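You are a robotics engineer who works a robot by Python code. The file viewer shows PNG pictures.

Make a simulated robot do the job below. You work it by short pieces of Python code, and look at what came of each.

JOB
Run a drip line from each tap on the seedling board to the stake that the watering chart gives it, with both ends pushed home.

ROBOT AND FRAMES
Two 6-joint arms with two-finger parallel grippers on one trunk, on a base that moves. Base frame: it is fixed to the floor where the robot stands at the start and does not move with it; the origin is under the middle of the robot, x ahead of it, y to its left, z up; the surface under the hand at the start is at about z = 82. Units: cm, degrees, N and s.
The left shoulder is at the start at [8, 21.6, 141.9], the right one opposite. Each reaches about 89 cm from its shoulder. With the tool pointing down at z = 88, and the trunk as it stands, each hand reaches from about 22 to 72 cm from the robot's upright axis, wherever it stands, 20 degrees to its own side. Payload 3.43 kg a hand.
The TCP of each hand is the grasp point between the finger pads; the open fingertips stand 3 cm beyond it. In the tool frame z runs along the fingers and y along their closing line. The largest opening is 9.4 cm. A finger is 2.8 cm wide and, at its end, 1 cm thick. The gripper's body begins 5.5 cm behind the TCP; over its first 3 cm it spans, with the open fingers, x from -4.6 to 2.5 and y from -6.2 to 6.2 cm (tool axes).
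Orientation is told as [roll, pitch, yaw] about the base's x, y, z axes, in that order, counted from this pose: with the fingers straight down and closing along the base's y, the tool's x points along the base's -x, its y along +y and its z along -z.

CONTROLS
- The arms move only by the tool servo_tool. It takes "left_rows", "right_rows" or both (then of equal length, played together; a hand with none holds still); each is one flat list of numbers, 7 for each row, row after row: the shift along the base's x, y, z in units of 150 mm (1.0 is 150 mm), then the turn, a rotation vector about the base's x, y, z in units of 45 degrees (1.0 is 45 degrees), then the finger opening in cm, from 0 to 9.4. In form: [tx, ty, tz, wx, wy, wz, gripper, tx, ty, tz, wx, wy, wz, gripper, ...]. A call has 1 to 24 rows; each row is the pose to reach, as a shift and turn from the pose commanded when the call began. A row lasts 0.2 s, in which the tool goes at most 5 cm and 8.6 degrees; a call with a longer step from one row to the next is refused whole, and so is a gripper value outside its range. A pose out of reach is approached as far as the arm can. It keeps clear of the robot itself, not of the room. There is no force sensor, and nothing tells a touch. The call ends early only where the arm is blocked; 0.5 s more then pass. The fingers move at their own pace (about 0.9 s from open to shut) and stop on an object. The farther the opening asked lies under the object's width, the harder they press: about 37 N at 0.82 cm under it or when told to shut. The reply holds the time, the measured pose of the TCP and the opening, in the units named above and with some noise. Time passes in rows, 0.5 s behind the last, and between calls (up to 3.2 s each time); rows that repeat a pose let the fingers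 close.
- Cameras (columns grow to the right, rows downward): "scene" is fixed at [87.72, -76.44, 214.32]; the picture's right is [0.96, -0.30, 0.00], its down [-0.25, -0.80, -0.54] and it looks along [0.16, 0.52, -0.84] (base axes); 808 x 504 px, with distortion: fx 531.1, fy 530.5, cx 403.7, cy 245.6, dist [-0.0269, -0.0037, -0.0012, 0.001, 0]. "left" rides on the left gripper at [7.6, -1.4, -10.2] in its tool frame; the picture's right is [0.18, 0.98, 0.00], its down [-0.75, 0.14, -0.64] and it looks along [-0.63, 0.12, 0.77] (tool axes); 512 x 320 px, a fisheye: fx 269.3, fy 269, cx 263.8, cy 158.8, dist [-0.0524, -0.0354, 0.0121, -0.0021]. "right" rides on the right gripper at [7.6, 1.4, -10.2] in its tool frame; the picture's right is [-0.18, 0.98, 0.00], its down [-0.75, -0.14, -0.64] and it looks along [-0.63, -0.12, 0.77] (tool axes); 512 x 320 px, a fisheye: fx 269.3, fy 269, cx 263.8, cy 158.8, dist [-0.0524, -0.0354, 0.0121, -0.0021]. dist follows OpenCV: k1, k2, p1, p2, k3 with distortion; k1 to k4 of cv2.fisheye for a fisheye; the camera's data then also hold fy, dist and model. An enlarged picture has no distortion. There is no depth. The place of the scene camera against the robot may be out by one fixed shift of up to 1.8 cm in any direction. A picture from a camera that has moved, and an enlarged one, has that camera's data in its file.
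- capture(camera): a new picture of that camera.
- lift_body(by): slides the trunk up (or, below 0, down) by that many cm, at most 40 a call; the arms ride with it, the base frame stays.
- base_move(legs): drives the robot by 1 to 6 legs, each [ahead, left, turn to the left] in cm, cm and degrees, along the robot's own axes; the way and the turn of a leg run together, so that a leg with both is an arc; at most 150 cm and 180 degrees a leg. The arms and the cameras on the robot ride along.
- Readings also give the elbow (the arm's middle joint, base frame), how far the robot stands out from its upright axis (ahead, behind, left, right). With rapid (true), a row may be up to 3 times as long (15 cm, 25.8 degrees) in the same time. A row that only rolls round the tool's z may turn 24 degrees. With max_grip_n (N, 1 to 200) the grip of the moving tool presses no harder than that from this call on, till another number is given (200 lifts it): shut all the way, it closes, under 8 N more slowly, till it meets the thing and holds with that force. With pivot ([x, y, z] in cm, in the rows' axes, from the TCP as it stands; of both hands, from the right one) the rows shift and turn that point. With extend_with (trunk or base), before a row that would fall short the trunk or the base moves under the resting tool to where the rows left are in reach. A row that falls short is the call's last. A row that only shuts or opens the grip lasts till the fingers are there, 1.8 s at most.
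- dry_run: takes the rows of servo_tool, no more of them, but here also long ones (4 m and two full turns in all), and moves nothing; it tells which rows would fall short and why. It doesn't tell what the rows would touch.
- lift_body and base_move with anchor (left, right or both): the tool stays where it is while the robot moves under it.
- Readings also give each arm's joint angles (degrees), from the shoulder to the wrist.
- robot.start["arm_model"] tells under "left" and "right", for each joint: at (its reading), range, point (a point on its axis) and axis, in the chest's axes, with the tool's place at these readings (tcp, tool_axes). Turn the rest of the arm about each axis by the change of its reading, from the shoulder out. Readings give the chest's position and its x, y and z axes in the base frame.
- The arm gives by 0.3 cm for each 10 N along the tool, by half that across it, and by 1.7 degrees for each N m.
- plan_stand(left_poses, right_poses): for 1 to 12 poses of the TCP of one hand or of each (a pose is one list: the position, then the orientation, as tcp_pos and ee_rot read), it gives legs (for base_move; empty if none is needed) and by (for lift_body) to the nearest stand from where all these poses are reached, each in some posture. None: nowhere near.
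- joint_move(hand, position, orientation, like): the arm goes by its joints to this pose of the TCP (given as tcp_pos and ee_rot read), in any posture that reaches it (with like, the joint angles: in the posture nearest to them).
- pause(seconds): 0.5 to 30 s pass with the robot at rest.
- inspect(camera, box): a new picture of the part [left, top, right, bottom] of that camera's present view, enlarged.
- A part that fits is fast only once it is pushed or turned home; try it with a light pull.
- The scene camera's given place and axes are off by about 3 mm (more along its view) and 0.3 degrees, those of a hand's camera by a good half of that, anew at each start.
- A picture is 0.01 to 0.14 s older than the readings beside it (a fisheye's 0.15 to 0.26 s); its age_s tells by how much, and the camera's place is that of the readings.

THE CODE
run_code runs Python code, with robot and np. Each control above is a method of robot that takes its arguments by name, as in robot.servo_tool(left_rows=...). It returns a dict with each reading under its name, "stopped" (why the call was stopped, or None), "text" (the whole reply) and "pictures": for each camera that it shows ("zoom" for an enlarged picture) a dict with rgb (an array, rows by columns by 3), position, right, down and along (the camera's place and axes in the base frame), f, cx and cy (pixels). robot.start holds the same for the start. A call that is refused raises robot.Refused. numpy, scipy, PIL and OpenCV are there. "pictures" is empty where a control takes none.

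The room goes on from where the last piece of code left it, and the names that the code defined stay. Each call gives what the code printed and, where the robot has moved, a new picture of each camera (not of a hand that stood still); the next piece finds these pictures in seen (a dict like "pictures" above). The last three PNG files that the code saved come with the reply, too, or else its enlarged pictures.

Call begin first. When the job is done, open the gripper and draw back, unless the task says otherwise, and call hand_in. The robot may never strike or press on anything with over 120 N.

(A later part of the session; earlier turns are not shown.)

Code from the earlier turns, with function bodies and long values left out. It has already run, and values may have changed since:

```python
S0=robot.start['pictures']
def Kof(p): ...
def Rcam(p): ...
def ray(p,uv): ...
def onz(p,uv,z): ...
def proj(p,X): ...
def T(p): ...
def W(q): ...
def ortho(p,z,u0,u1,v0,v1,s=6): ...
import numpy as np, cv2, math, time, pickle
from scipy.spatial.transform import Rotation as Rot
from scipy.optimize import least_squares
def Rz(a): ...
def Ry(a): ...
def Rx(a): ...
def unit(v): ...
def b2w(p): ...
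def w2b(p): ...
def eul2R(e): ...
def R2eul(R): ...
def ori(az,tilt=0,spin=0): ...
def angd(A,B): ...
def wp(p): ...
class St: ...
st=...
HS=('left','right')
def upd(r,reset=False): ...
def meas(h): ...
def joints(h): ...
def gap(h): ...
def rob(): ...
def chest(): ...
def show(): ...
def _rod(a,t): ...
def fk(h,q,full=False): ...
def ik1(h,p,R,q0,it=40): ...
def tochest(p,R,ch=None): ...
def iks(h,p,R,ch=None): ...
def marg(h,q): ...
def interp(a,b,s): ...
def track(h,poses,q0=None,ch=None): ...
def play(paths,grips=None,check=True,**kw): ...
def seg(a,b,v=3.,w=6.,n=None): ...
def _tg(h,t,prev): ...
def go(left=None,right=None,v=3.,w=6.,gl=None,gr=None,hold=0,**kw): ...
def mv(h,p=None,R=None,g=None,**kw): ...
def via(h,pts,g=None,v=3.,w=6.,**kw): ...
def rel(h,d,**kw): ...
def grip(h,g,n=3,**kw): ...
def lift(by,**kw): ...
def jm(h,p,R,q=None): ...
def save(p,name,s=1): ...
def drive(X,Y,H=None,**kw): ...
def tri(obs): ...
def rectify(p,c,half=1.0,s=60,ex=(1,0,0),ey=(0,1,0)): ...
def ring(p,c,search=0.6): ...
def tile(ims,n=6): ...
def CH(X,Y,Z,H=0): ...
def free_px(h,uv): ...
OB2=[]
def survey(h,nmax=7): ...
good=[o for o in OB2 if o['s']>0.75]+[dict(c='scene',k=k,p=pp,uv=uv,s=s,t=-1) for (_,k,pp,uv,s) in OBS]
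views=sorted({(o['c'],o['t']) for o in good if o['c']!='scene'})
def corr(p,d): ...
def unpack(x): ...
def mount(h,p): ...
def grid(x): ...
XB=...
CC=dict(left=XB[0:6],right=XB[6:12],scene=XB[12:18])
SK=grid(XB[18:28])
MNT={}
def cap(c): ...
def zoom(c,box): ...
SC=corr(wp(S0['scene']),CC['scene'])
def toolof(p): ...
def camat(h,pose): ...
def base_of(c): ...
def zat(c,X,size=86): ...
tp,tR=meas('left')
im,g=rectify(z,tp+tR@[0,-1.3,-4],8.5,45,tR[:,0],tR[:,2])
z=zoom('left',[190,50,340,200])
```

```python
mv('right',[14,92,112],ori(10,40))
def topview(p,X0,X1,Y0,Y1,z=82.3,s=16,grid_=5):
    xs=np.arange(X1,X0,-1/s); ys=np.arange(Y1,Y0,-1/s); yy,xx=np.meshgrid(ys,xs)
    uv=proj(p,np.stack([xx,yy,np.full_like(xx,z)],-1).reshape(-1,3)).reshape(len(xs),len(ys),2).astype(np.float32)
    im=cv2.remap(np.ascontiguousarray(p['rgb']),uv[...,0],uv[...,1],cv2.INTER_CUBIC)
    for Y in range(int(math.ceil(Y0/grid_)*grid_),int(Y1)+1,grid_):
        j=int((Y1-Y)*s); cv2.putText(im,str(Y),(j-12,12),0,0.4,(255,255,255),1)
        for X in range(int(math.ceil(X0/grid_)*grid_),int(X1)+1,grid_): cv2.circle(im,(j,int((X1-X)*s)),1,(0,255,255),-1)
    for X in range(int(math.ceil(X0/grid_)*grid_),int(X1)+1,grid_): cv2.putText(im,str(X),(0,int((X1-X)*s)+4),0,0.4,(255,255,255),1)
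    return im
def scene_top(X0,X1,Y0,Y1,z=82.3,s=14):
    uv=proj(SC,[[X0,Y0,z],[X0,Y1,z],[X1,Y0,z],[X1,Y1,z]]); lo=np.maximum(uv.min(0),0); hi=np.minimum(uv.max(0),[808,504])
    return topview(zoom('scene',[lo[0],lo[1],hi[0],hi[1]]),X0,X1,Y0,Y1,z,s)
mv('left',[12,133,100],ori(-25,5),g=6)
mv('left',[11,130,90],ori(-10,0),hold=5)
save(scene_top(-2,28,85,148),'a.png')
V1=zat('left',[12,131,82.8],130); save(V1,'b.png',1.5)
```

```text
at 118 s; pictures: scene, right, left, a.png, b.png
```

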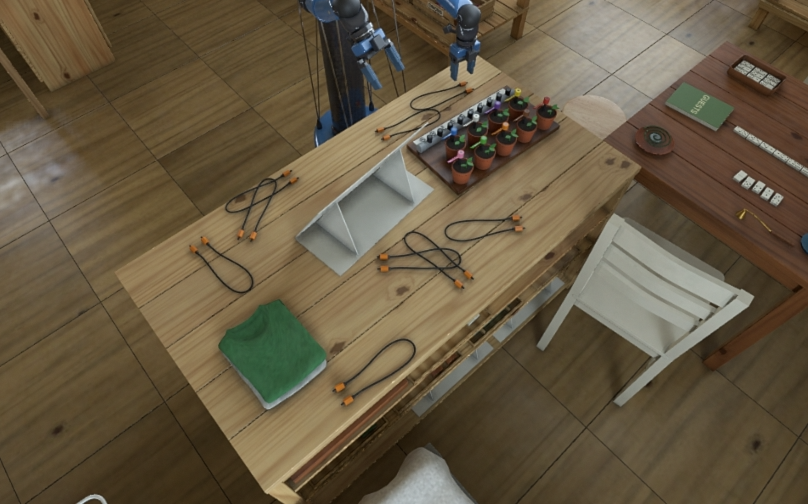

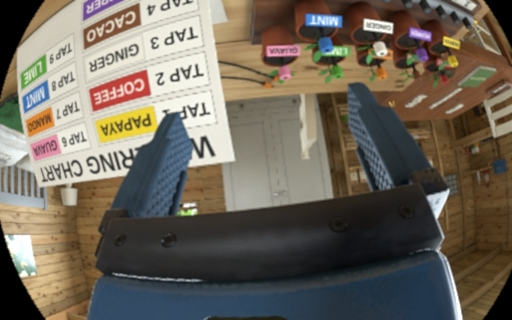

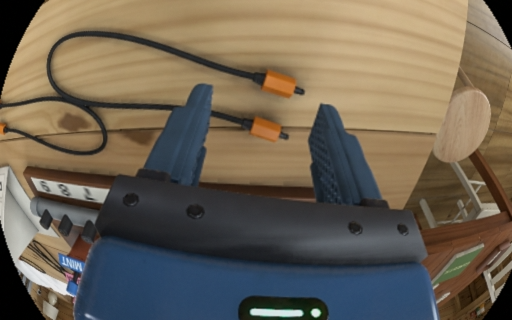

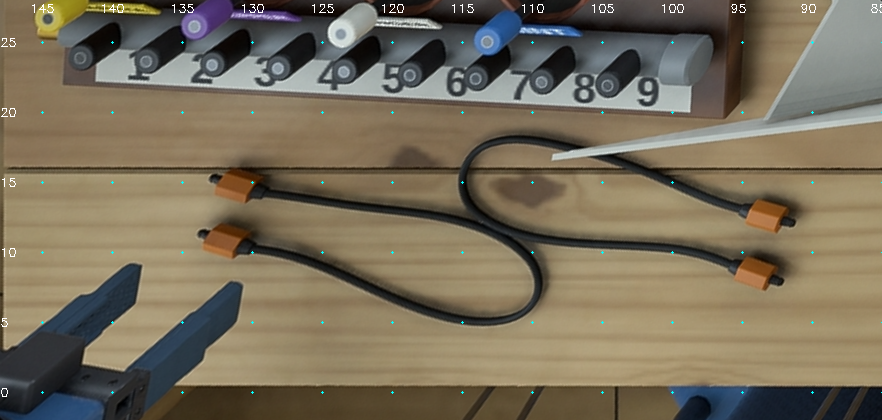

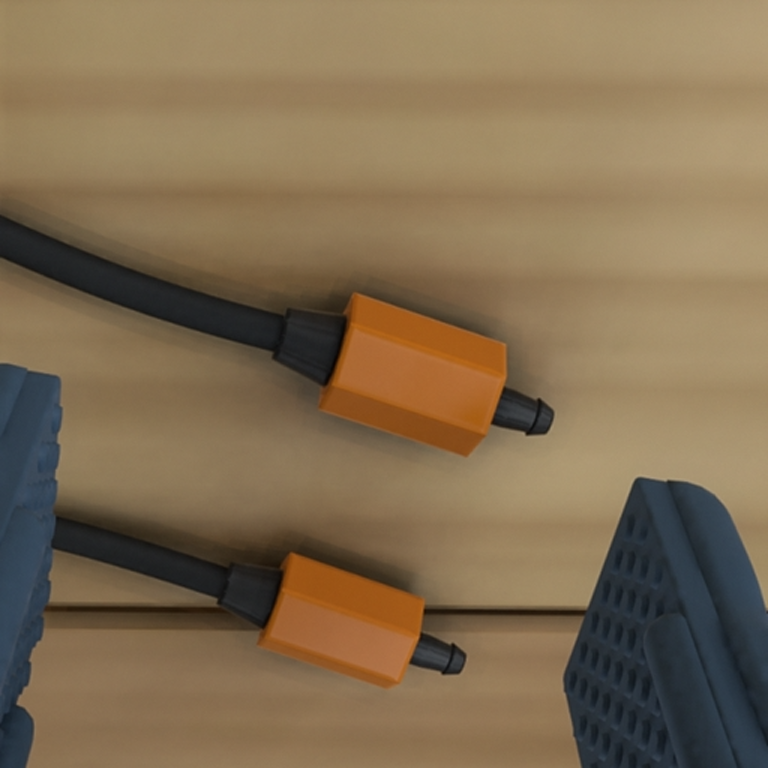

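```python
V0=zat('scene',[12,131,82.8],84)
mv('left',[12,136,90],ori(-70,10),hold=5); V2=zat('left',[12.8,131,82.8],130)
mv('left',[13,131,92],ori(-70,25,-90))
mv('left',[13,132,89],ori(-70,40,-165),hold=5); V3=zat('left',[12.8,131,82.8],130)
lib2=r'''
PL=dict(Rh=0.92,L=2.4,prof=[(0,0.30),(0.68,0.235)],tip=[(0.68,0.29),(1.0,0.19)],rear=[(0,0.55),(0.8,0.38)])
def pframe(d,roll=0,ref=(0,0,1.)):
    d=unit(d); e1=unit(np.cross(ref,d)); e2=np.cross(d,e1); return np.c_[e1,e2,d]@Rz(roll)
def pedges(c,F,o,PL=PL,n=9,barb=True,rear=True):
    """sample points (3D), tangents, kinds for the edges seen from o. kind 0 outline of hex,1 crease,2 dark part outline"""
    Rh,L=PL['Rh'],PL['L']; ol=F.T@(o-c); P=[];Tn=[];K=[];In=[]
    A=np.radians(np.arange(6)*60); vx=np.c_[np.cos(A),np.sin(A),0*A]*Rh; nr=np.c_[np.cos(A+np.pi/6),np.sin(A+np.pi/6),0*A]
    vis=nr@ol>Rh*0.866; ez=np.array([0,0,1.]); vf=ol[2]>L/2; vb=ol[2]<-L/2
    def add(a,b,k,m,inside):
        for s in np.linspace(0.12,0.88,m): P.append(a+(b-a)*s); Tn.append(unit(b-a)); K.append(k); In.append(inside)
    for i in range(6):
        a,b=vis[i-1],vis[i]
        if a or b: add(vx[i]-ez*L/2,vx[i]+ez*L/2,1 if (a and b) else 0,n,np.zeros(3))
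        for sg,ve in ((1,vf),(-1,vb)):
            if vis[i] or ve: add(vx[i]+sg*ez*L/2,vx[(i+1)%6]+sg*ez*L/2,1 if (vis[i] and ve) else 0,5,np.zeros(3))
    s=unit(np.cross(ez,ol)); f=unit(np.cross(s,ez))
    parts=[]
    if barb: parts+=[(1,PL['prof'],5),(1,PL['tip'],2)]
    if rear: parts+=[(-1,PL['rear'],4)]
    for sg,pr,m in parts:
        for sd in (1,-1):
            add(sg*ez*(L/2+pr[0][0])+sd*s*pr[0][1],sg*ez*(L/2+pr[1][0])+sd*s*pr[1][1],2,m,sg*ez*(L/2+0.4))
    if barb:
        zt,rt=PL['tip'][1]; ff=-f if vf else f
        for t in (-0.5,-0.17,0.17,0.5):
            P.append(ez*(L/2+zt)+rt*(ff*math.cos(t)+s*math.sin(t))); Tn.append(-ff*math.sin(t)+s*math.cos(t)); K.append(2); In.append(ez*(L/2+0.4))
    P=np.array(P); K=np.array(K)
    # drop dark-part points hidden by, or lying in front of, the hex
    keep=np.ones(len(P),bool)
    for i in np.where(K==2)[0]:
        ts=np.linspace(0.05,3,25)[:,None]; q=P[i]+unit(ol-P[i])*ts
        if ((abs(q[:,2])<L/2)&(np.hypot(q[:,0],q[:,1])<Rh*0.95)).any(): keep[i]=False
    return P[keep],np.array(Tn)[keep],K[keep],np.array(In)[keep]
def feat(p):
    if 'ft' not in p: p['ft']=cv2.GaussianBlur(np.sqrt(p['rgb'].astype(np.float32)+4),(0,0),0.8)
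    return p['ft']
def samp(f,uv): return cv2.remap(f,uv[...,0].astype(np.float32),uv[...,1].astype(np.float32),cv2.INTER_LINEAR,borderMode=cv2.BORDER_REPLICATE)
def orangeness(f):
    r,g,b=f[...,0]**2,f[...,1]**2,f[...,2]**2
    return np.clip((0.50-b/r)/0.12,0,1)*np.clip((0.74-g/r)/0.06,0,1)*np.clip((g/r-0.36)/0.08,0,1)*np.clip((r-45)/25,0,1)
def match(p,c,F,rng,PL=PL,**kw):
    Pl,Tl,K,In=pedges(c,F,p['position'],PL,**kw); Pw=c+Pl@F.T; uv=proj(p,Pw); t=proj(p,Pw+0.01*Tl@F.T)-uv; t/=np.linalg.norm(t,axis=1)[:,None]
    nn=np.c_[t[:,1],-t[:,0]]; nn*=np.sign(((uv-proj(p,c+In@F.T))*nn).sum(1))[:,None]
    ppc=np.linalg.norm(proj(p,c+0.1*Rcam(p)[:,0])-proj(p,c))*10; N=max(2.0,rng*ppc); s=np.arange(-N-3,N+3.01,0.5)
    Q=uv[:,None]+nn[:,None]*s[None,:,None]; f=feat(p); v=(samp(f,Q)+samp(f,Q+t[:,None]*1.5)+samp(f,Q-t[:,None]*1.5))/3
    g=np.linalg.norm(v[:,7:-5]-v[:,5:-7],axis=2); s2=s[6:-6]; oi=orangeness(v[:,:-12]); oo=orangeness(v[:,12:]); bi=v[:,:-12].max(2); bo=v[:,12:].max(2)
    w=np.where((K==0)[:,None],oi*(1.15-oo),np.where((K==1)[:,None],oi*oo,np.clip((10.0-bi)/1.5,0,1)*np.clip((bo-bi)/1.0,0,1)))
    sc_=np.minimum(g,1.0+0.25*g)*w*np.exp(-0.5*(s2/(1.2*N))**2); j=sc_.argmax(1); ii=np.arange(len(j)); jj=np.clip(j,1,len(s2)-2)
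    a,b,c_=g[ii,jj-1],g[ii,jj],g[ii,jj+1]; off=np.clip(np.where(a-2*b+c_<-1e-6,(a-c_)/(2*(a-2*b+c_)-1e-9),0),-1,1)*0.5
    tgt=uv+nn*(s2[jj]+off)[:,None]; H,Wd=f.shape[:2]
    ok=(sc_[ii,j]>np.where(K==1,0.12,0.3))&(uv[:,0]>3)&(uv[:,0]<Wd-4)&(uv[:,1]>3)&(uv[:,1]<H-4)
    return dict(Pl=Pl[ok],nn=nn[ok],tgt=tgt[ok],K=K[ok],ppc=ppc,n=len(K))
def fitplug(ps,c,F,rngs=(0.3,0.2,0.12,0.07,0.04,0.04),prior=None,dims=False,PL=PL,**kw):
    c=np.array(c,float); PL=dict(PL)
    for rng in rngs:
        M=[match(p,c,F,rng,PL,**kw) for p in ps]
        def res(x):
            c2=c+x[:3]; F2=F@Rot.from_rotvec(x[3:6]).as_matrix(); r=[]
            for p,m in zip(ps,M):
                if len(m['K'])<2: continue
                Pl=m['Pl']
                if dims:
                    hx=(m['K']<2)[:,None]; Pl=np.where(hx,Pl*[1+x[6],1+x[6],1+x[7]],Pl+np.sign(Pl[:,2:])*[0,0,x[7]*PL['L']/2])
                r+=list(((proj(p,c2+Pl@F2.T)-m['tgt'])*m['nn']).sum(1)/max(0.6,rng*m['ppc']*0.15))
            r+=list(x[:3]/1.0)+list(x[3:6]/0.3)
            if prior is not None: r+=list(prior(c2,F2))
            return np.array(r)
        so=least_squares(res,np.zeros(8 if dims else 6),loss='cauchy',x_scale=0.1); x=so.x
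        c=c+x[:3]; F=F@Rot.from_rotvec(x[3:6]).as_matrix()
        if dims: PL['Rh']*=1+x[6]; PL['L']*=1+x[7]
    nm=sum(len(m['K']) for m in M); q=float((1/(1+so.fun[:nm]**2)).sum()/sum(m['n'] for m in M))
    return dict(c=c,F=F,q=q,PL=PL,M=M)
def drawplug(p,r,s=1.5,crop=None):
    im=cv2.resize(np.ascontiguousarray(p['rgb']),None,fx=s,fy=s,interpolation=cv2.INTER_CUBIC)
    Pl,Tl,K,In=pedges(r['c'],r['F'],p['position'],r['PL'])
    for uv,k in zip(proj(p,r['c']+Pl@r['F'].T),K): cv2.circle(im,(int(round((uv[0]+.5)*s-.5)),int(round((uv[1]+.5)*s-.5))),1,[(0,255,0),(0,255,255),(255,0,255)][k],-1)
    if crop:
        u,v=((proj(p,r['c'])+.5)*s).astype(int); im=np.pad(im,((crop,crop),(crop,crop),(0,0)))[v:v+2*crop,u:u+2*crop]
    return im
'''
exec(lib2)
c1=onz(V1,np.array([413,374])/1.5,82.8); d1=onz(V1,np.array([550,418])/1.5,82.8)-c1
c2=onz(V1,np.array([342,620])/1.5,82.8); d2=onz(V1,np.array([462,660])/1.5,82.8)-c2
FR=[]
for c,d in ((c1,d1),(c2,d2)):
    best=None
    for ro in (0,20,40):
        r=fitplug([V1,V2,V3],c,pframe(d,ro),dims=True,rngs=(0.4,0.3,0.2,0.12,0.07,0.04,0.04))
        if best is None or r['q']>best['q']: best=r
    FR.append(best); r=best; print(r['c'],r['F'][:,2],'roll',np.degrees(np.arcsin(r['F'][2,0])),r['q'],r['PL']['Rh'],r['PL']['L'])
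save(tile([drawplug(v,r,1.5,170) for r in FR for v in (V1,V2,V3)],3),'a.png')
```

```text
[ 11.27 131.41  82.73] [ 0.32  0.95 -0.01] roll 39.716751761024824 0.3647556838457658 0.7948408929857874 1.9960971629683477
[ 15.22 130.48  82.85] [0.34 0.94 0.05] roll 47.330386935026766 0.4417978478127151 0.7848355111266964 2.0156771059063407
at 129 s; pictures: scene, left, a.png
```

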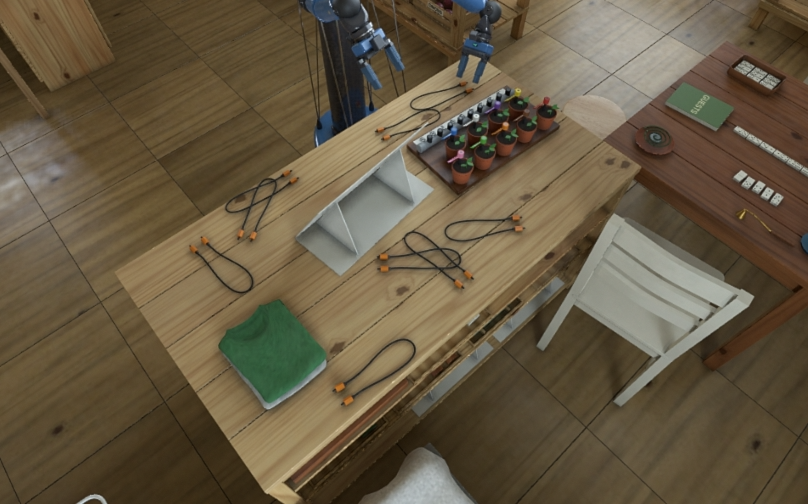

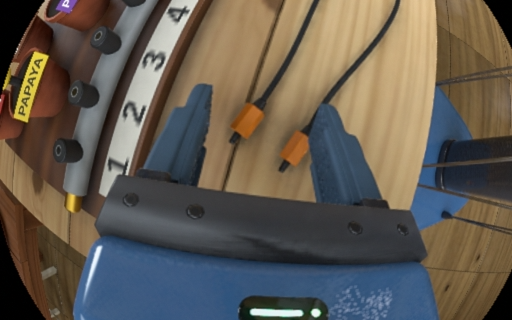

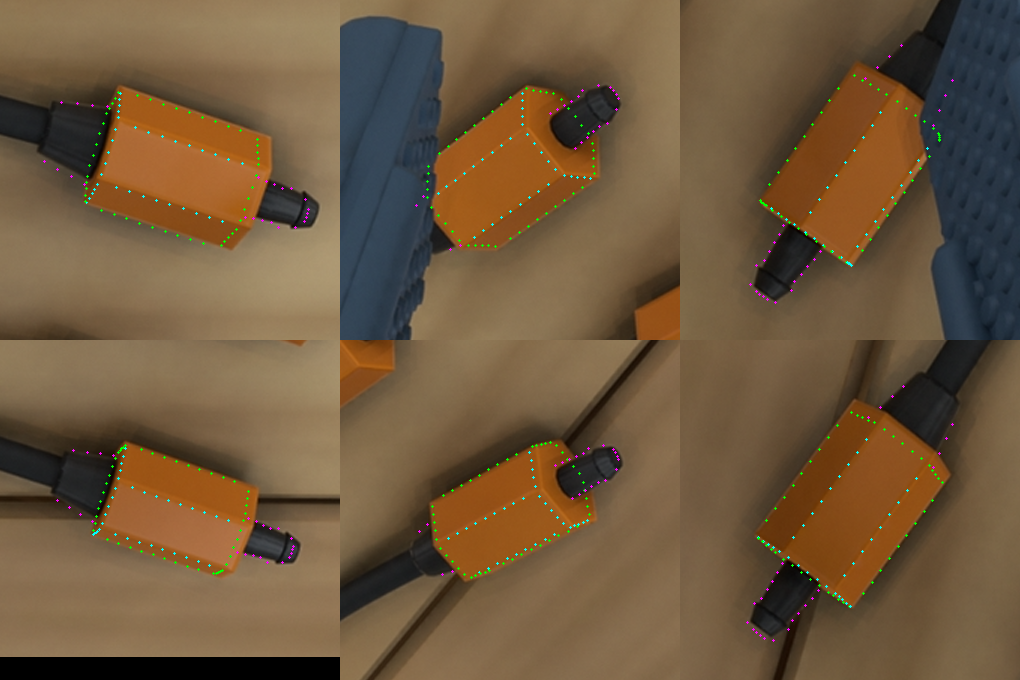

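```python
PL.update(Rh=0.80,L=2.0,prof=[(0,0.26),(0.55,0.2)],tip=[(0.55,0.25),(0.8,0.16)],rear=[(0,0.46),(0.7,0.33)])
ims=[];RR=[]
for r0 in FR:
    for v in (V1,V2,V3):
        pr=lambda c,F:[(c[2]-82.8)/0.003]
        rs=[fitplug([v],r0['c'],pframe(r0['F'][:,2]*[1,1,0],ro),dims=True,prior=pr,rngs=(0.3,0.2,0.12,0.07,0.04,0.04)) for ro in (0,20,40)]
        r=max(rs,key=lambda r:r['q']); RR.append(r); print(r['c'],r['F'][:,2],'roll',round(np.degrees(np.arctan2(r['F'][2,0],r['F'][2,1]))%60),round(r['q'],2),round(r['PL']['Rh'],3),round(r['PL']['L'],3))
        ims.append(drawplug(v,r,1.5,170))
save(tile(ims,3),'a.png')
r=RR[5]; d=r['F'][:,2]; s=unit(np.cross(d,V3['position']-r['c']))
im,g=rectify(V3,r['c'],2.4,200,d,s); im=im[280:680].copy()
for k in np.arange(-2.4,2.41,0.2):
    i=int(round((k+2.4)*200)); cv2.line(im,(i,0),(i,10),(255,255,0)); cv2.putText(im,'%.1f'%abs(k),(i-10,22),0,0.35,(255,255,0))
for k in np.arange(-1,1.01,0.2):
    i=int(round((k+1)*200)); cv2.line(im,(950,i),(960,i),(255,255,0)); cv2.putText(im,'%.1f'%k,(920,i+4),0,0.35,(255,255,0))
save(im,'b.png')
```

```text
[ 11.21 131.5   82.8 ] [ 0.33  0.95 -0.02] roll 41 0.56 0.793 2.165
[ 11.25 131.45  82.8 ] [ 0.33  0.94 -0.02] roll 41 0.54 0.791 2.176
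[ 11.24 131.32  82.8 ] [0.31 0.95 0.07] roll 39 0.56 0.797 2.123
[ 15.26 130.57  82.8 ] [0.34 0.94 0.05] roll 43 0.62 0.785 2.165
[ 15.26 130.45  82.8 ] [0.35 0.93 0.04] roll 47 0.65 0.785 2.216
[ 15.2  130.37  82.8 ] [0.34 0.94 0.03] roll 46 0.6 0.798 2.18
at 129 s; pictures: a.png, b.png
```

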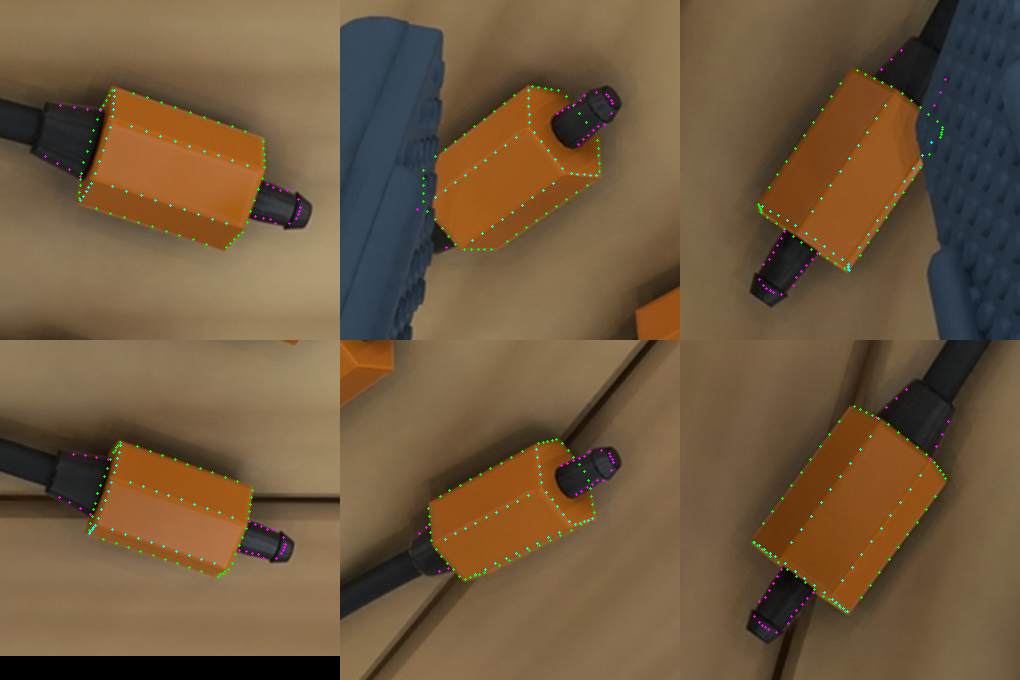

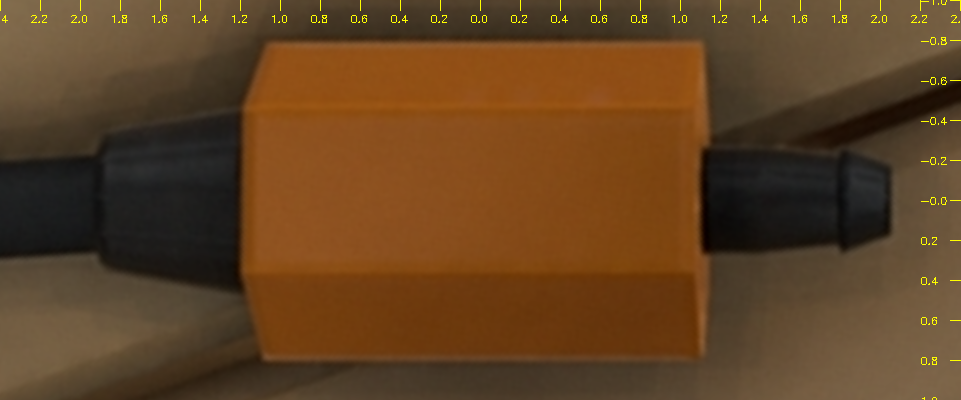

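```python
PL.update(Rh=0.795,L=2.19,prof=[(0,0.265),(0.68,0.225)],tip=[(0.70,0.255),(0.96,0.175)],rear=[(0,0.46),(0.74,0.335)])
lib3=r'''
TH=45.; ZP=82.8
def gpt(th=None,sc=0.1,clear=0.68):
    t=math.radians(TH if th is None else th); xc=clear/math.cos(t)-1.4
    return np.array([xc-sc*math.sin(t),0,3-sc*math.cos(t)])
def dvec(az): return np.array([math.cos(math.radians(az)),math.sin(math.radians(az)),0.])
def azof(d): return math.degrees(math.atan2(d[1],d[0]))
def pickpose(c,az,up=0.):
    R=ori(az,90-TH,180); return np.array(c,float)-R@gpt()+[0,0,up],R
def inspose(k,az,up=0.):
    R=ori(az,TH); return SK[k]+[0,0,1.1+up]-R@gpt(),R
def settle(s=0.6): upd(robot.pause(seconds=s))
def blobs(p,z=ZP,amin=1.5,amax=5.5):
    m=(orangeness(feat(p))>0.5).astype(np.uint8); m=cv2.morphologyEx(m,cv2.MORPH_OPEN,np.ones((3,3),np.uint8))
    n,lab,stt,cen=cv2.connectedComponentsWithStats(m); out=[]
    for i in range(1,n):
        if stt[i,4]<25: continue
        c=onz(p,cen[i],z); dd=(c-p['position'])@p['along']; area=stt[i,4]*(dd/p['f'])**2*(unit(c-p['position'])@p['along'])
        if amin<area<amax: out.append(c)
    return out
def fittable(p,c,az,daz=(0,),z=ZP,sz=0.03,wide=True):
    pr=lambda c,F:[(c[2]-z)/sz,F[2,2]/0.08]
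    rg=(0.35,0.2,0.12,0.07,0.04,0.04) if wide else (0.15,0.07,0.04,0.04)
    return max([fitplug([p],c,pframe(dvec(az+a),ro),rg,pr) for a in daz for ro in (0,20,40)],key=lambda r:r['q'])
def findplug(h,c,az,size=150,daz=(0,-20,20),z=ZP):
    p=zat(h,c,size); B=blobs(p,z)
    if B: c=min(B,key=lambda b:np.linalg.norm(b-c))
    p=zat(h,c,86); r=fittable(p,c,az,daz,z); r['p']=p; r['az']=azof(r['F'][:,2])
    print('plug',r['c'],'az',round(r['az'],1),'dz',round(r['F'][2,2],2),'q',round(r['q'],2)); return r
def truepose(h,p=None):
    a=meas(h)
    if p is None: return a
    return interp(a,toolof(p),0.75)
def tocmd(h,goal,now):
    """commanded pose that brings the tool from its true pose `now` to `goal`"""
    return st.cmd[h][0]+goal[0]-now[0], goal[1]@now[1].T@st.cmd[h][1]
def inhand(h,g0=None,d0=None,size=86,sy=0.06):
    t=math.radians(TH); g0=gpt() if g0 is None else g0; d0=np.array([math.sin(t),0,math.cos(t)]) if d0 is None else d0
    tp,tR=meas(h); p=zat(h,tp+tR@(g0+0.6*d0),size); tp,tR=toolof(p)
    pr=lambda c,F:[((c-tp)@tR[:,1])/sy,(F[:,2]@tR[:,1])/0.05]
    r=max([fitplug([p],tp+tR@g0,pframe(tR@d0,ro,tR[:,1]),(0.3,0.2,0.12,0.07,0.04,0.04),pr) for ro in (0,20,40)],key=lambda r:r['q'])
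    r['p']=p; r['g']=tR.T@(r['c']-tp); r['Ft']=tR.T@r['F']; d=r['Ft'][:,2]
    print('in hand',r['g'],'theta',round(math.degrees(math.atan2(d[0],d[2])),1),'side',round(math.degrees(math.asin(d[1])),1),'q',round(r['q'],2),'gap',gap(h)); return r
'''
exec(lib3)
print(gpt())
for stance in ((-33,118,0),(-33,105,0),(-35,112,-15),(-36,115,-25),(-38,105,-15)):
  for zc in (149,140,130):
    ch=CH(stance[0],stance[1],zc,stance[2]); o=[]
    for P_ in (pickpose([12.6,93.3,ZP],-102),pickpose([8.5,94,ZP],-108),inspose('t6',0),inspose('pink',-85)):
        s=[q for q in iks('left',*P_,ch) if abs(q[3])<100]; o.append(np.round(s[0]).astype(int).tolist() if s else None)
    print(stance,zc,o)
```

```text
[-0.51  0.    2.93]
(-33, 118, 0) 149 [None, None, [-36, 14, 65, -35, -47, 53], None]
(-33, 118, 0) 140 [[-37, 29, 49, 46, -64, 99], [-38, 24, 57, 45, -69, 98], [-36, 12, 85, -29, -61, 42], None]
(-33, 118, 0) 130 [[-37, 26, 72, 41, -79, 113], [-38, 22, 78, 42, -83, 111], [-36, 15, 100, -25, -77, 34], None]
(-33, 105, 0) 149 [[-23, 23, 40, 51, -64, 77], [-24, 17, 49, 49, -70, 77], [-20, 3, 80, -21, -42, 30], None]
(-33, 105, 0) 140 [[-23, 15, 70, 45, -79, 94], [-24, 11, 76, 45, -83, 92], [-20, 2, 97, -17, -57, 23], None]
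(-33, 105, 0) 130 [[-23, 15, 89, 44, -92, 107], [-24, 11, 94, 45, -96, 105], [-20, 5, 112, -14, -75, 18], [-10, 65, 21, 45, -77, -83]]
(-35, 112, -15) 149 [[-15, 20, 45, 51, -61, 83], [-16, 15, 53, 49, -66, 83], [-13, 1, 82, -28, -45, 41], None]
(-35, 112, -15) 140 [[-15, 13, 73, 44, -75, 100], [-16, 10, 78, 45, -79, 98], [-13, 0, 100, -23, -60, 32], None]
(-35, 112, -15) 130 [[-15, 13, 91, 42, -88, 113], [-16, 9, 96, 44, -92, 110], [-13, 3, 114, -20, -77, 25], [1, 54, 44, 42, -82, -71]]
(-36, 115, -25) 149 [[-7, 17, 50, 50, -60, 87], [-8, 12, 57, 49, -65, 85], [-5, -1, 85, -29, -47, 43], None]
(-36, 115, -25) 140 [[-7, 11, 76, 44, -74, 102], [-8, 7, 81, 44, -78, 100], [-5, -3, 103, -24, -61, 34], [10, 51, 30, 45, -70, -82]]
(-36, 115, -25) 130 [[-7, 11, 95, 42, -87, 114], [-8, 7, 99, 43, -91, 112], [-5, 1, 117, -21, -78, 27], [10, 49, 53, 42, -85, -68]]
(-38, 105, -15) 149 [[-5, 20, 46, 49, -68, 77], [-6, 14, 54, 48, -73, 76], [-1, 2, 82, -17, -41, 25], None]
(-38, 105, -15) 140 [[-5, 13, 73, 45, -82, 93], [-6, 9, 79, 45, -86, 90], [-1, 0, 100, -13, -57, 19], None]
(-38, 105, -15) 130 [[-5, 13, 92, 45, -95, 106], [-6, 9, 97, 46, -99, 103], [-1, 4, 114, -12, -74, 15], [8, 60, 31, 44, -82, -81]]
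at 129 s; pictures: none, as the robot has not moved
```

```python
def parkpose(h):
    c,C=chest(); H=rob()[2]; s=1 if h=='left' else -1
    return c+Rz(H)@np.array([46,s*27,-27.]),ori(H,55)
go(left=([12,128,101],ori(-70,40,-165)))
mv('right',*parkpose('right'))
drive(-36,112); drive(-36,112,-22); settle(2)
print(meas('left')[0],joints('left'))
mv('left',[10,112,108],ori(-85,40,-175))
lift(-12); settle(1); upd(st.r,True)
mv('left',*pickpose([12.8,93.3,ZP],-103,4.5),g=3.6,hold=3); settle()
r=findplug('left',np.array([12.8,93.3,ZP]),-105); save(drawplug(r['p'],r,1.2),'a.png'); show()
```

```text
Traceback (most recent call last):
  File "code25", line 6, in <module>
    mv('right',*parkpose('right'))
    ~~^^^^^^^^^^^^^^^^^^^^^^^^^^^^
RuntimeError: IK fails for right at row 3 of 4 q=[ 14.45  -9.16 147.    11.82 -83.94  -9.63]
at 131 s; pictures: scene, left
```

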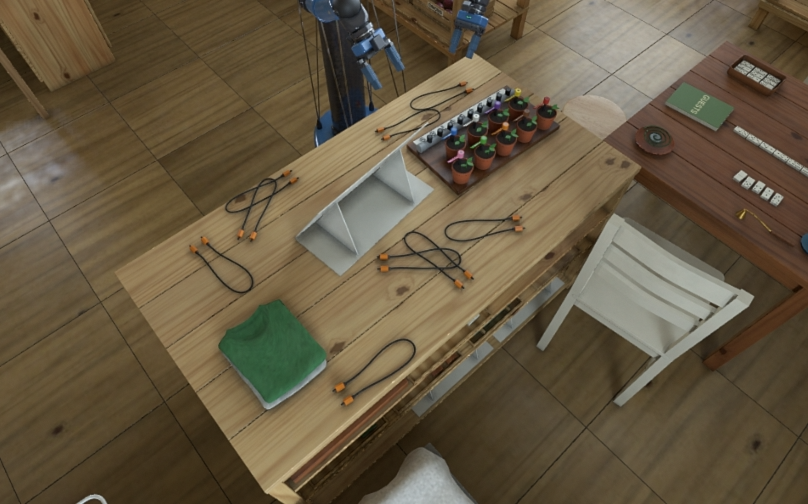

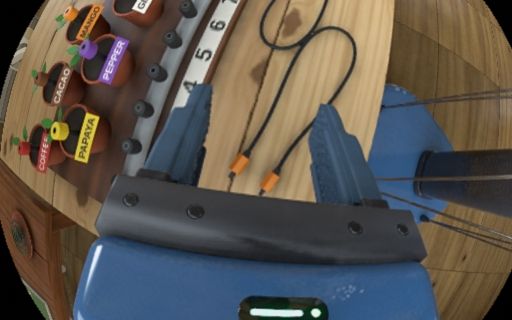

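```python
def parkpose(h):
    c,C=chest(); H=rob()[2]; s=1 if h=='left' else -1
    return c+Rz(H)@np.array([49,s*28,-29.]),ori(H+s*8,52)
mv('right',*parkpose('right'))
drive(-36,112); drive(-36,112,-22); settle(2)
print(meas('left')[0],joints('left'))
mv('left',[10,112,108],ori(-85,40,-175))
lift(-12); settle(1); upd(st.r,True)
mv('left',*pickpose([12.8,93.3,ZP],-103,4.5),g=3.6,hold=3); settle()
r=findplug('left',np.array([12.8,93.3,ZP]),-105); save(drawplug(r['p'],r,1.2),'a.png'); show()
```

```text
[  9.3  104.51 101.12] [  1.4  -4.8   0.  107.5  37.8 -88.2  97.1]
plug [13.01 93.03 82.81] az -104.9 dz 0.01 q 0.67
t 144.3 robot [-36.   112.41 -22.1 ] chest [-36.   112.17 138.1 ] stopped None
  left [13.33 95.09 89.49] z [-0.16 -0.69 -0.71] x [-0.15 -0.69  0.7 ] gap 3.63 q [ -6.4  10.2   0.   88.4  43.  -85.4 107.3] err [ 0.14  0.13 -0.24] 0.36
  right [ -1.06  67.81 108.65] z [ 0.68 -0.4  -0.61] x [-0.53  0.31 -0.79] gap 9.38 q [  9.5  -5.4   0.  139.9   1.1 -82.4  -0.9] err [-0.09 -0.03  0.03] 0.0
at 144 s; pictures: scene, right, left, a.png
```

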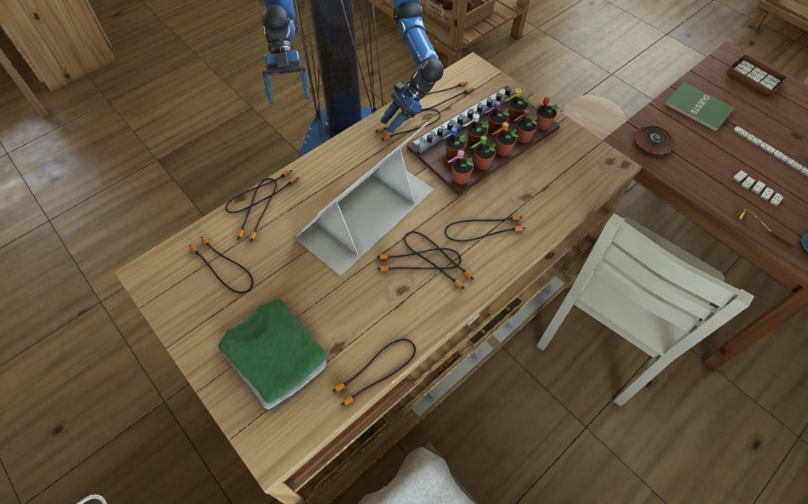

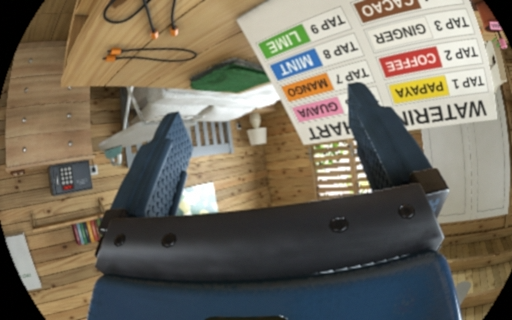

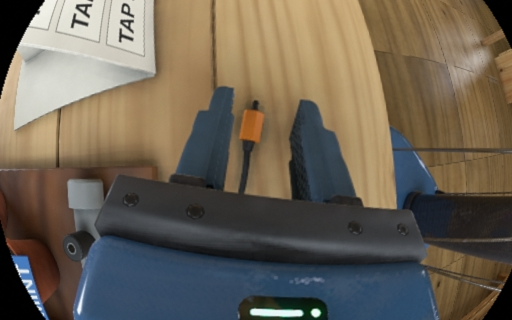

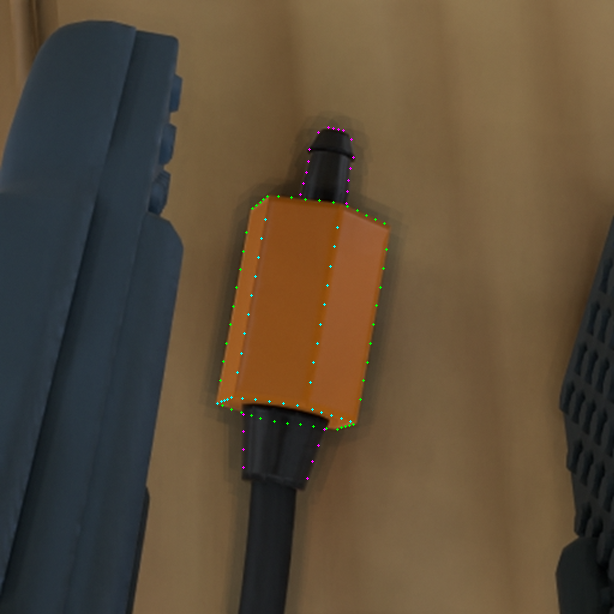

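```python
def pick(h,r,lift_=3.0,go_=3.6):
    for up in (0.9,0.0):
        now=truepose(h,r['p']); tp=toolof(r['p']); c=r['c'].copy(); c[:2]+=(now[0]-tp[0])[:2]
        mv(h,*tocmd(h,pickpose(c,r['az'],up),now),v=1.5,g=go_,hold=2); settle(0.5)
        p=zat(h,r['c'],86); r2=fittable(p,r['c'],r['az'],z=r['c'][2],wide=True); r2['p']=p; r2['az']=azof(r2['F'][:,2]); r=r2
        tp,tR=toolof(p); print('up',up,'plug',r['c'],round(r['az'],1),'q',round(r['q'],2),'in tool',tR.T@(r['c']-tp),'z cam/reading',round(tp[2],2),round(meas(h)[0][2],2))
    grip(h,0.0,n=1); settle(0.5)
    rel(h,[0,0,lift_],v=1.5,hold=1); settle(0.5)
    return inhand(h)
ih=pick('left',r); save(drawplug(ih['p'],ih,1.2),'a.png')
z=zat('scene',ih['c'],84); save(drawplug(z,ih,1.5,200),'b.png')
```

```text
up 0.9 plug [12.96 92.9  82.83] -105.1 q 0.73 in tool [-1.33  0.11  3.53] z cam/reading 86.26 86.28
up 0.0 plug [12.94 92.87 82.85] -104.9 q 0.65 in tool [-0.47  0.12  2.98] z cam/reading 85.29 85.12
in hand [-0.4   0.03  2.95] theta 45.1 side -0.4 q 0.32 gap 1.39
at 150 s; pictures: scene, left, a.png, b.png
```

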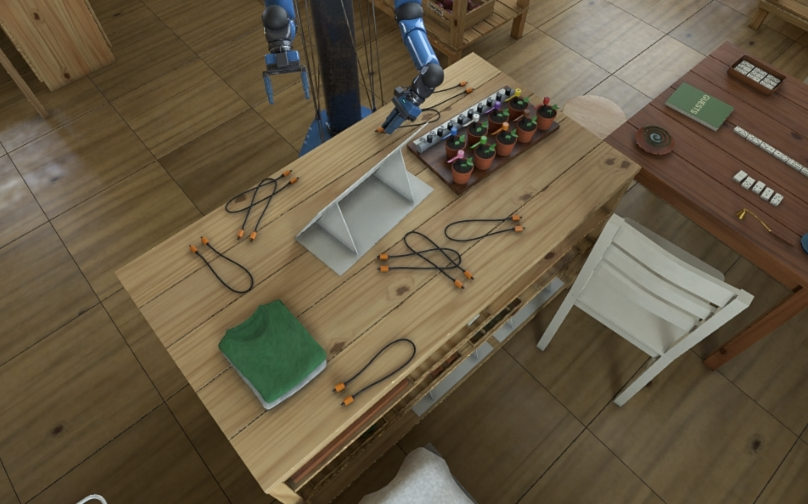

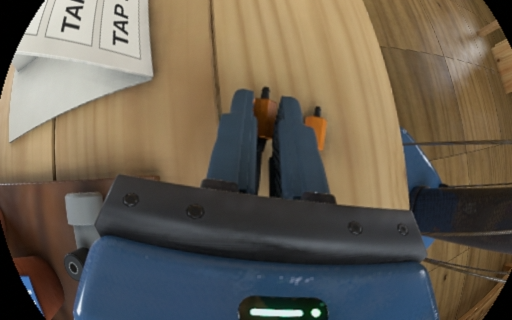

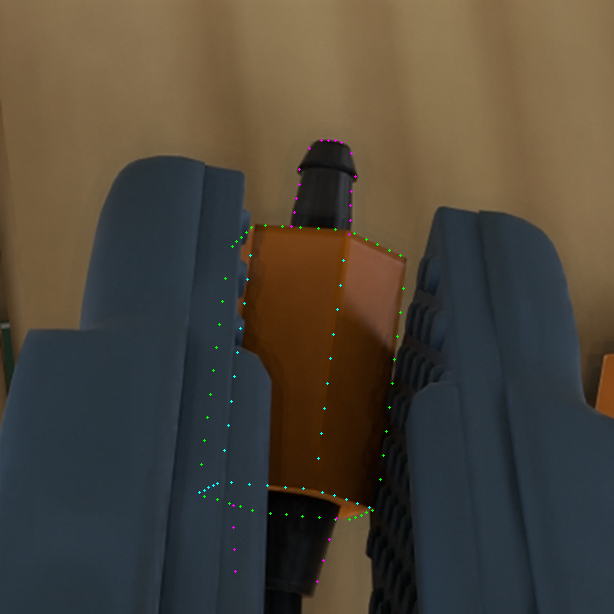

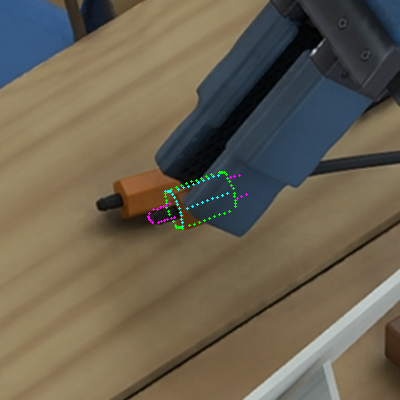

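```python
def plugpose(c,R,g=None): return np.array(c,float)-R@(gpt() if g is None else g),R
Ra=st.cmd['left'][1]; Rb=ori(0,45)
print(angd(Ra,Rb))
mid=interp((np.zeros(3),Ra),(np.zeros(3),Rb),0.5)[1]
via('left',[plugpose([13,97,91],Ra),plugpose([18,106,95],mid),plugpose([24,113,95],Rb),inspose('t6',0,3.5)],v=2,w=5); settle(1)
ih=inhand('left'); save(drawplug(ih['p'],ih,1.2),'a.png')
save(zoom('scene',[370,60,570,186]),'b.png'); show()
```

```text
111.71437664427138
in hand [-0.44  0.04  3.02] theta 46.1 side -0.5 q 0.36 gap 1.39
t 157.8 robot [-36.   112.41 -22.1 ] chest [-36.   112.18 138.1 ] stopped None
  left [ 24.16 113.96  94.27] z [ 0.71  0.01 -0.71] x [-0.71 -0.   -0.71] gap 1.39 q [ -4.8  -1.6   0.  111.1 -20.4 -69.   27.6] err [-0.04 -0.03 -0.27] 0.47
  right [ -1.06  67.81 108.69] z [ 0.68 -0.4  -0.62] x [-0.53  0.31 -0.79] gap 9.38 q [  9.5  -5.5   0.  139.9   1.1 -82.4  -0.9] err [-0.09 -0.03  0.07] 0.1
at 158 s; pictures: scene, left, a.png, b.png
```

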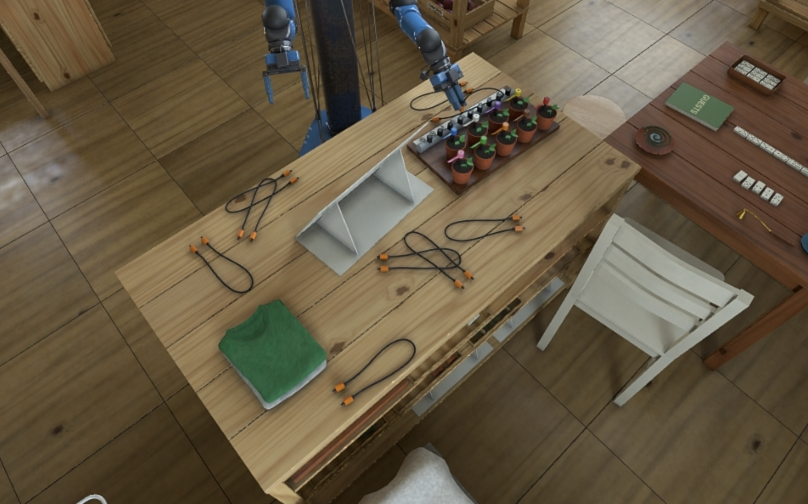

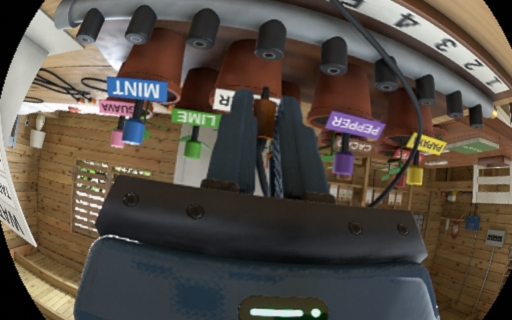

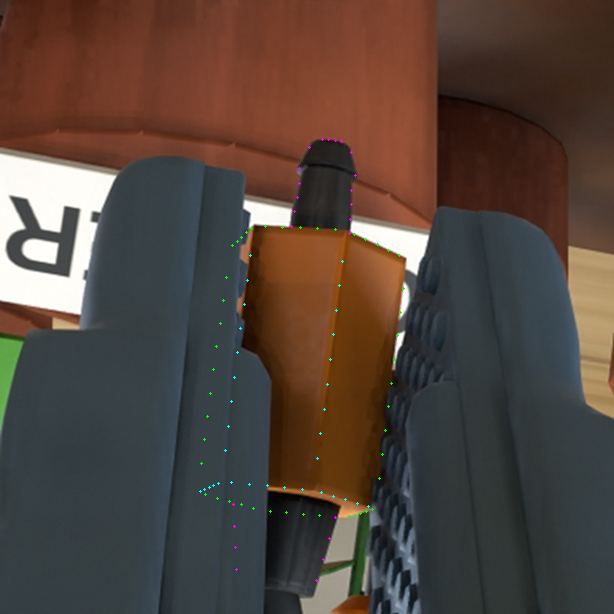

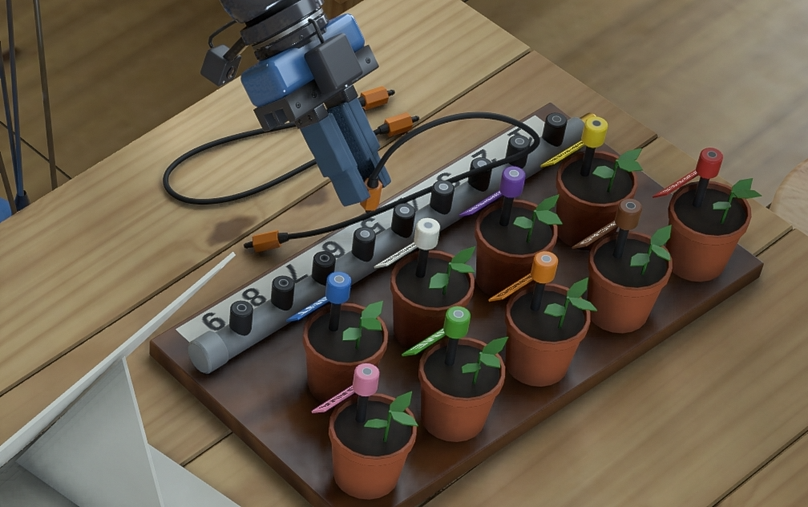

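```python
lib4=r'''
def shiftp(p,d): q=dict(p); q['position']=p['position']+d; return q
def snap(p,k,search=0.6):
    """shift the picture's pose across the line of sight so that socket k falls where it is seen"""
    X,uv,s,vi=ring(p,SK[k],search); d=ray(p,uv)[0]; e=SK[k]-p['position']; sh=e-d*(e@d)
    return (shiftp(p,sh) if s>0.45 else p),sh,s,vi
def mark(im,p,X,s,col=(255,0,0),r=0.3):
    A=np.linspace(0,2*np.pi,20,endpoint=False)
    for uv in proj(p,X+r*np.c_[np.cos(A),np.sin(A),0*A]): cv2.circle(im,tuple(int(round(x)) for x in (uv+.5)*s-.5),1,col,-1)
def crop(im,uv,n):
    u,v=[int(x) for x in uv]; return np.pad(im,((n,n),(n,n),(0,0)))[v:v+2*n,u:u+2*n]
def measure(h,k,ih,scene=True,name='a.png'):
    tp,tR=meas(h); p=zat(h,tp+tR@(ih['g']+1.3*ih['Ft'][:,2]),86)
    p,sh,s,vi=snap(p,k); tp,tR=toolof(p)
    g0,F0=ih['g'],ih['Ft']
    pr=lambda c,F:np.r_[(tR.T@(c-tp)-g0)/0.1,Rot.from_matrix((tR@F0).T@F).as_rotvec()/0.03]
    r=fitplug([p],tp+tR@g0,tR@F0,(0.15,0.07,0.04,0.04),pr); r['p']=p; r['g']=tR.T@(r['c']-tp); r['Ft']=tR.T@r['F']; r['tool']=(tp,tR)
    r['tip']=r['c']+r['F'][:,2]*2.06; d=r['F'][:,2]
    print('hand: tip-socket',r['tip']-SK[k],'lean',np.degrees(d[:2]).round(1),'q',round(r['q'],2),'g',r['g'],'ring',round(s,2),'shift',sh)
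    a=drawplug(p,r,1); mark(a,p,SK[k],1); ims=[np.rot90(a,2)]
    if scene:
        z=zat('scene',SK[k]+[0,0,1.5],84); v=unit(r['c']-p['position']); c0,F1=r['c'],r['F']
        def pr2(c,F):
            e=c-c0; al=e@v; return np.r_[(e-al*v)/0.02,al/0.3,Rot.from_matrix(F1.T@F).as_rotvec()/0.01]
        r2=fitplug([z],c0,F1,(0.25,0.15,0.1,0.07,0.07),pr2,rear=False); r['ds']=(r2['c']-c0)@v; r['v']=v; r['z']=z
        X,uv,s2,vi=ring(z,SK[k],0.3)
        print('scene: along hand view',round(r['ds'],2),'across',(r2['c']-c0-v*r['ds']),'q',round(r2['q'],2),'ring off',(X-SK[k])[:2],round(s2,2))
        b=drawplug(z,r2,4); mark(b,z,SK[k],4); ims.append(crop(b,(proj(z,SK[k]+[0,0,1.5])+.5)*4,256))
    save(np.hstack(ims),name); return r
'''
exec(lib4)
def goal_ins(k,az,ih,up):
    """tool pose that stands the held plug upright, its face `up` above socket k"""
    R=ori(az,TH); d=R@ih['Ft'][:,2]; ax=np.cross(d,[0,0,-1.]); R=Rot.from_rotvec(ax/max(1e-9,np.linalg.norm(ax))*math.asin(min(1,np.linalg.norm(ax)))).as_matrix()@R
    return SK[k]+[0,0,1.095+up]-R@ih['g'],R
mv('left',*tocmd('left',goal_ins('t6',0,ih,1.55),truepose('left',ih['p'])),v=1,hold=2); settle(0.7)
m=measure('left','t6',ih)
```

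```text
hand: tip-socket [0.01 0.09 0.75] lean [0.3 0.1] q 0.3 g [-0.44  0.03  3.01] ring 0.81 shift [ 0.03 -0.03  0.08]
scene: along hand view 0.08 across [-0.   -0.01 -0.01] q 0.39 ring off [ 0.02 -0.01] 0.79
at 160 s; pictures: scene, left, a.png
```

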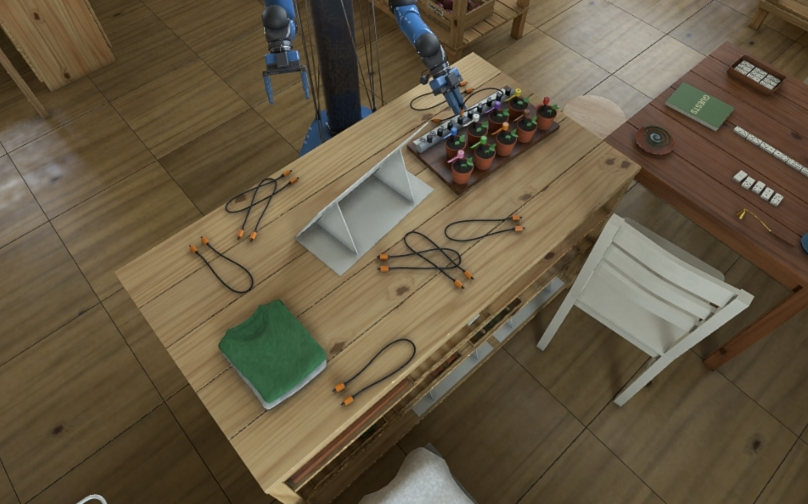

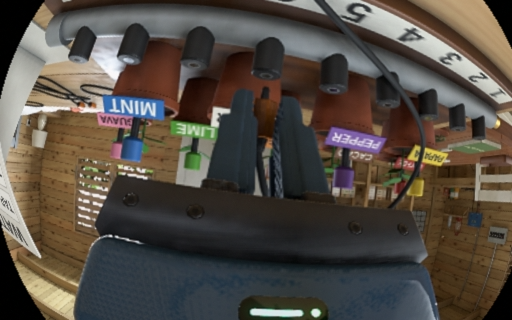

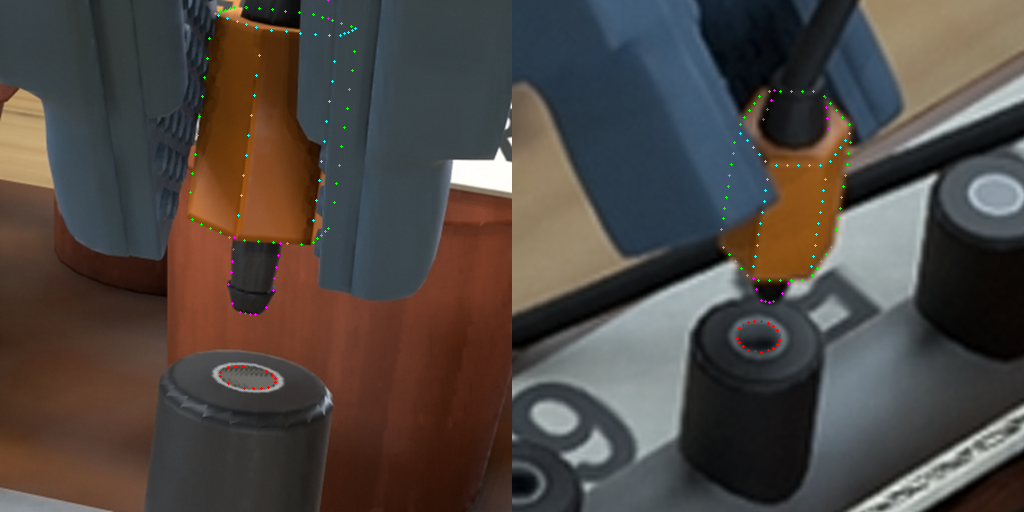

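```python
rel('left',[-0.07,-0.09,-0.55],hold=2); settle(0.5); m=measure('left','t6',m,name='a.png')
e=m['tip']+m['v']*m['ds']*0.7-SK['t6']
rel('left',[-e[0],-e[1],0],hold=1)
rel('left',[0,0,-e[2]-0.45],v=0.2,hold=2); settle(0.5); m2=measure('left','t6',m,name='b.png'); show()
```

```text
hand: tip-socket [-0.19  0.06  0.26] lean [-0.2  0.1] q 0.31 g [-0.44  0.04  3.03] ring 0.79 shift [-0.02  0.   -0.05]
scene: along hand view 0.15 across [-0.   -0.01 -0.01] q 0.4 ring off [-0.01  0.01] 0.67
hand: tip-socket [-0.13 -0.01 -0.31] lean [-6.8  0.5] q 0.25 g [-0.44  0.06  3.14] ring 0.68 shift [ 0.03 -0.08  0.06]
scene: along hand view -0.06 across [-0.   -0.01 -0.01] q 0.39 ring off [ 0.2  -0.25] 0.41
t 163.1 robot [-36.   112.41 -22.1 ] chest [-36.03 112.21 138.1 ] stopped None
  left [ 24.27 113.86  91.68] z [ 0.73  0.01 -0.69] x [-0.69  0.01 -0.73] gap 1.38 q [ -5.4  -2.7   0.  106.9 -22.5 -63.2  29.9] err [0.09 0.07 0.01] 0.72
  right [ -1.08  67.84 108.7 ] z [ 0.68 -0.4  -0.61] x [-0.53  0.31 -0.79] gap 9.38 q [  9.5  -5.5   0.  139.9   1.1 -82.4  -0.9] err [-0.12 -0.01  0.08] 0.0
at 163 s; pictures: scene, left, a.png, b.png
```

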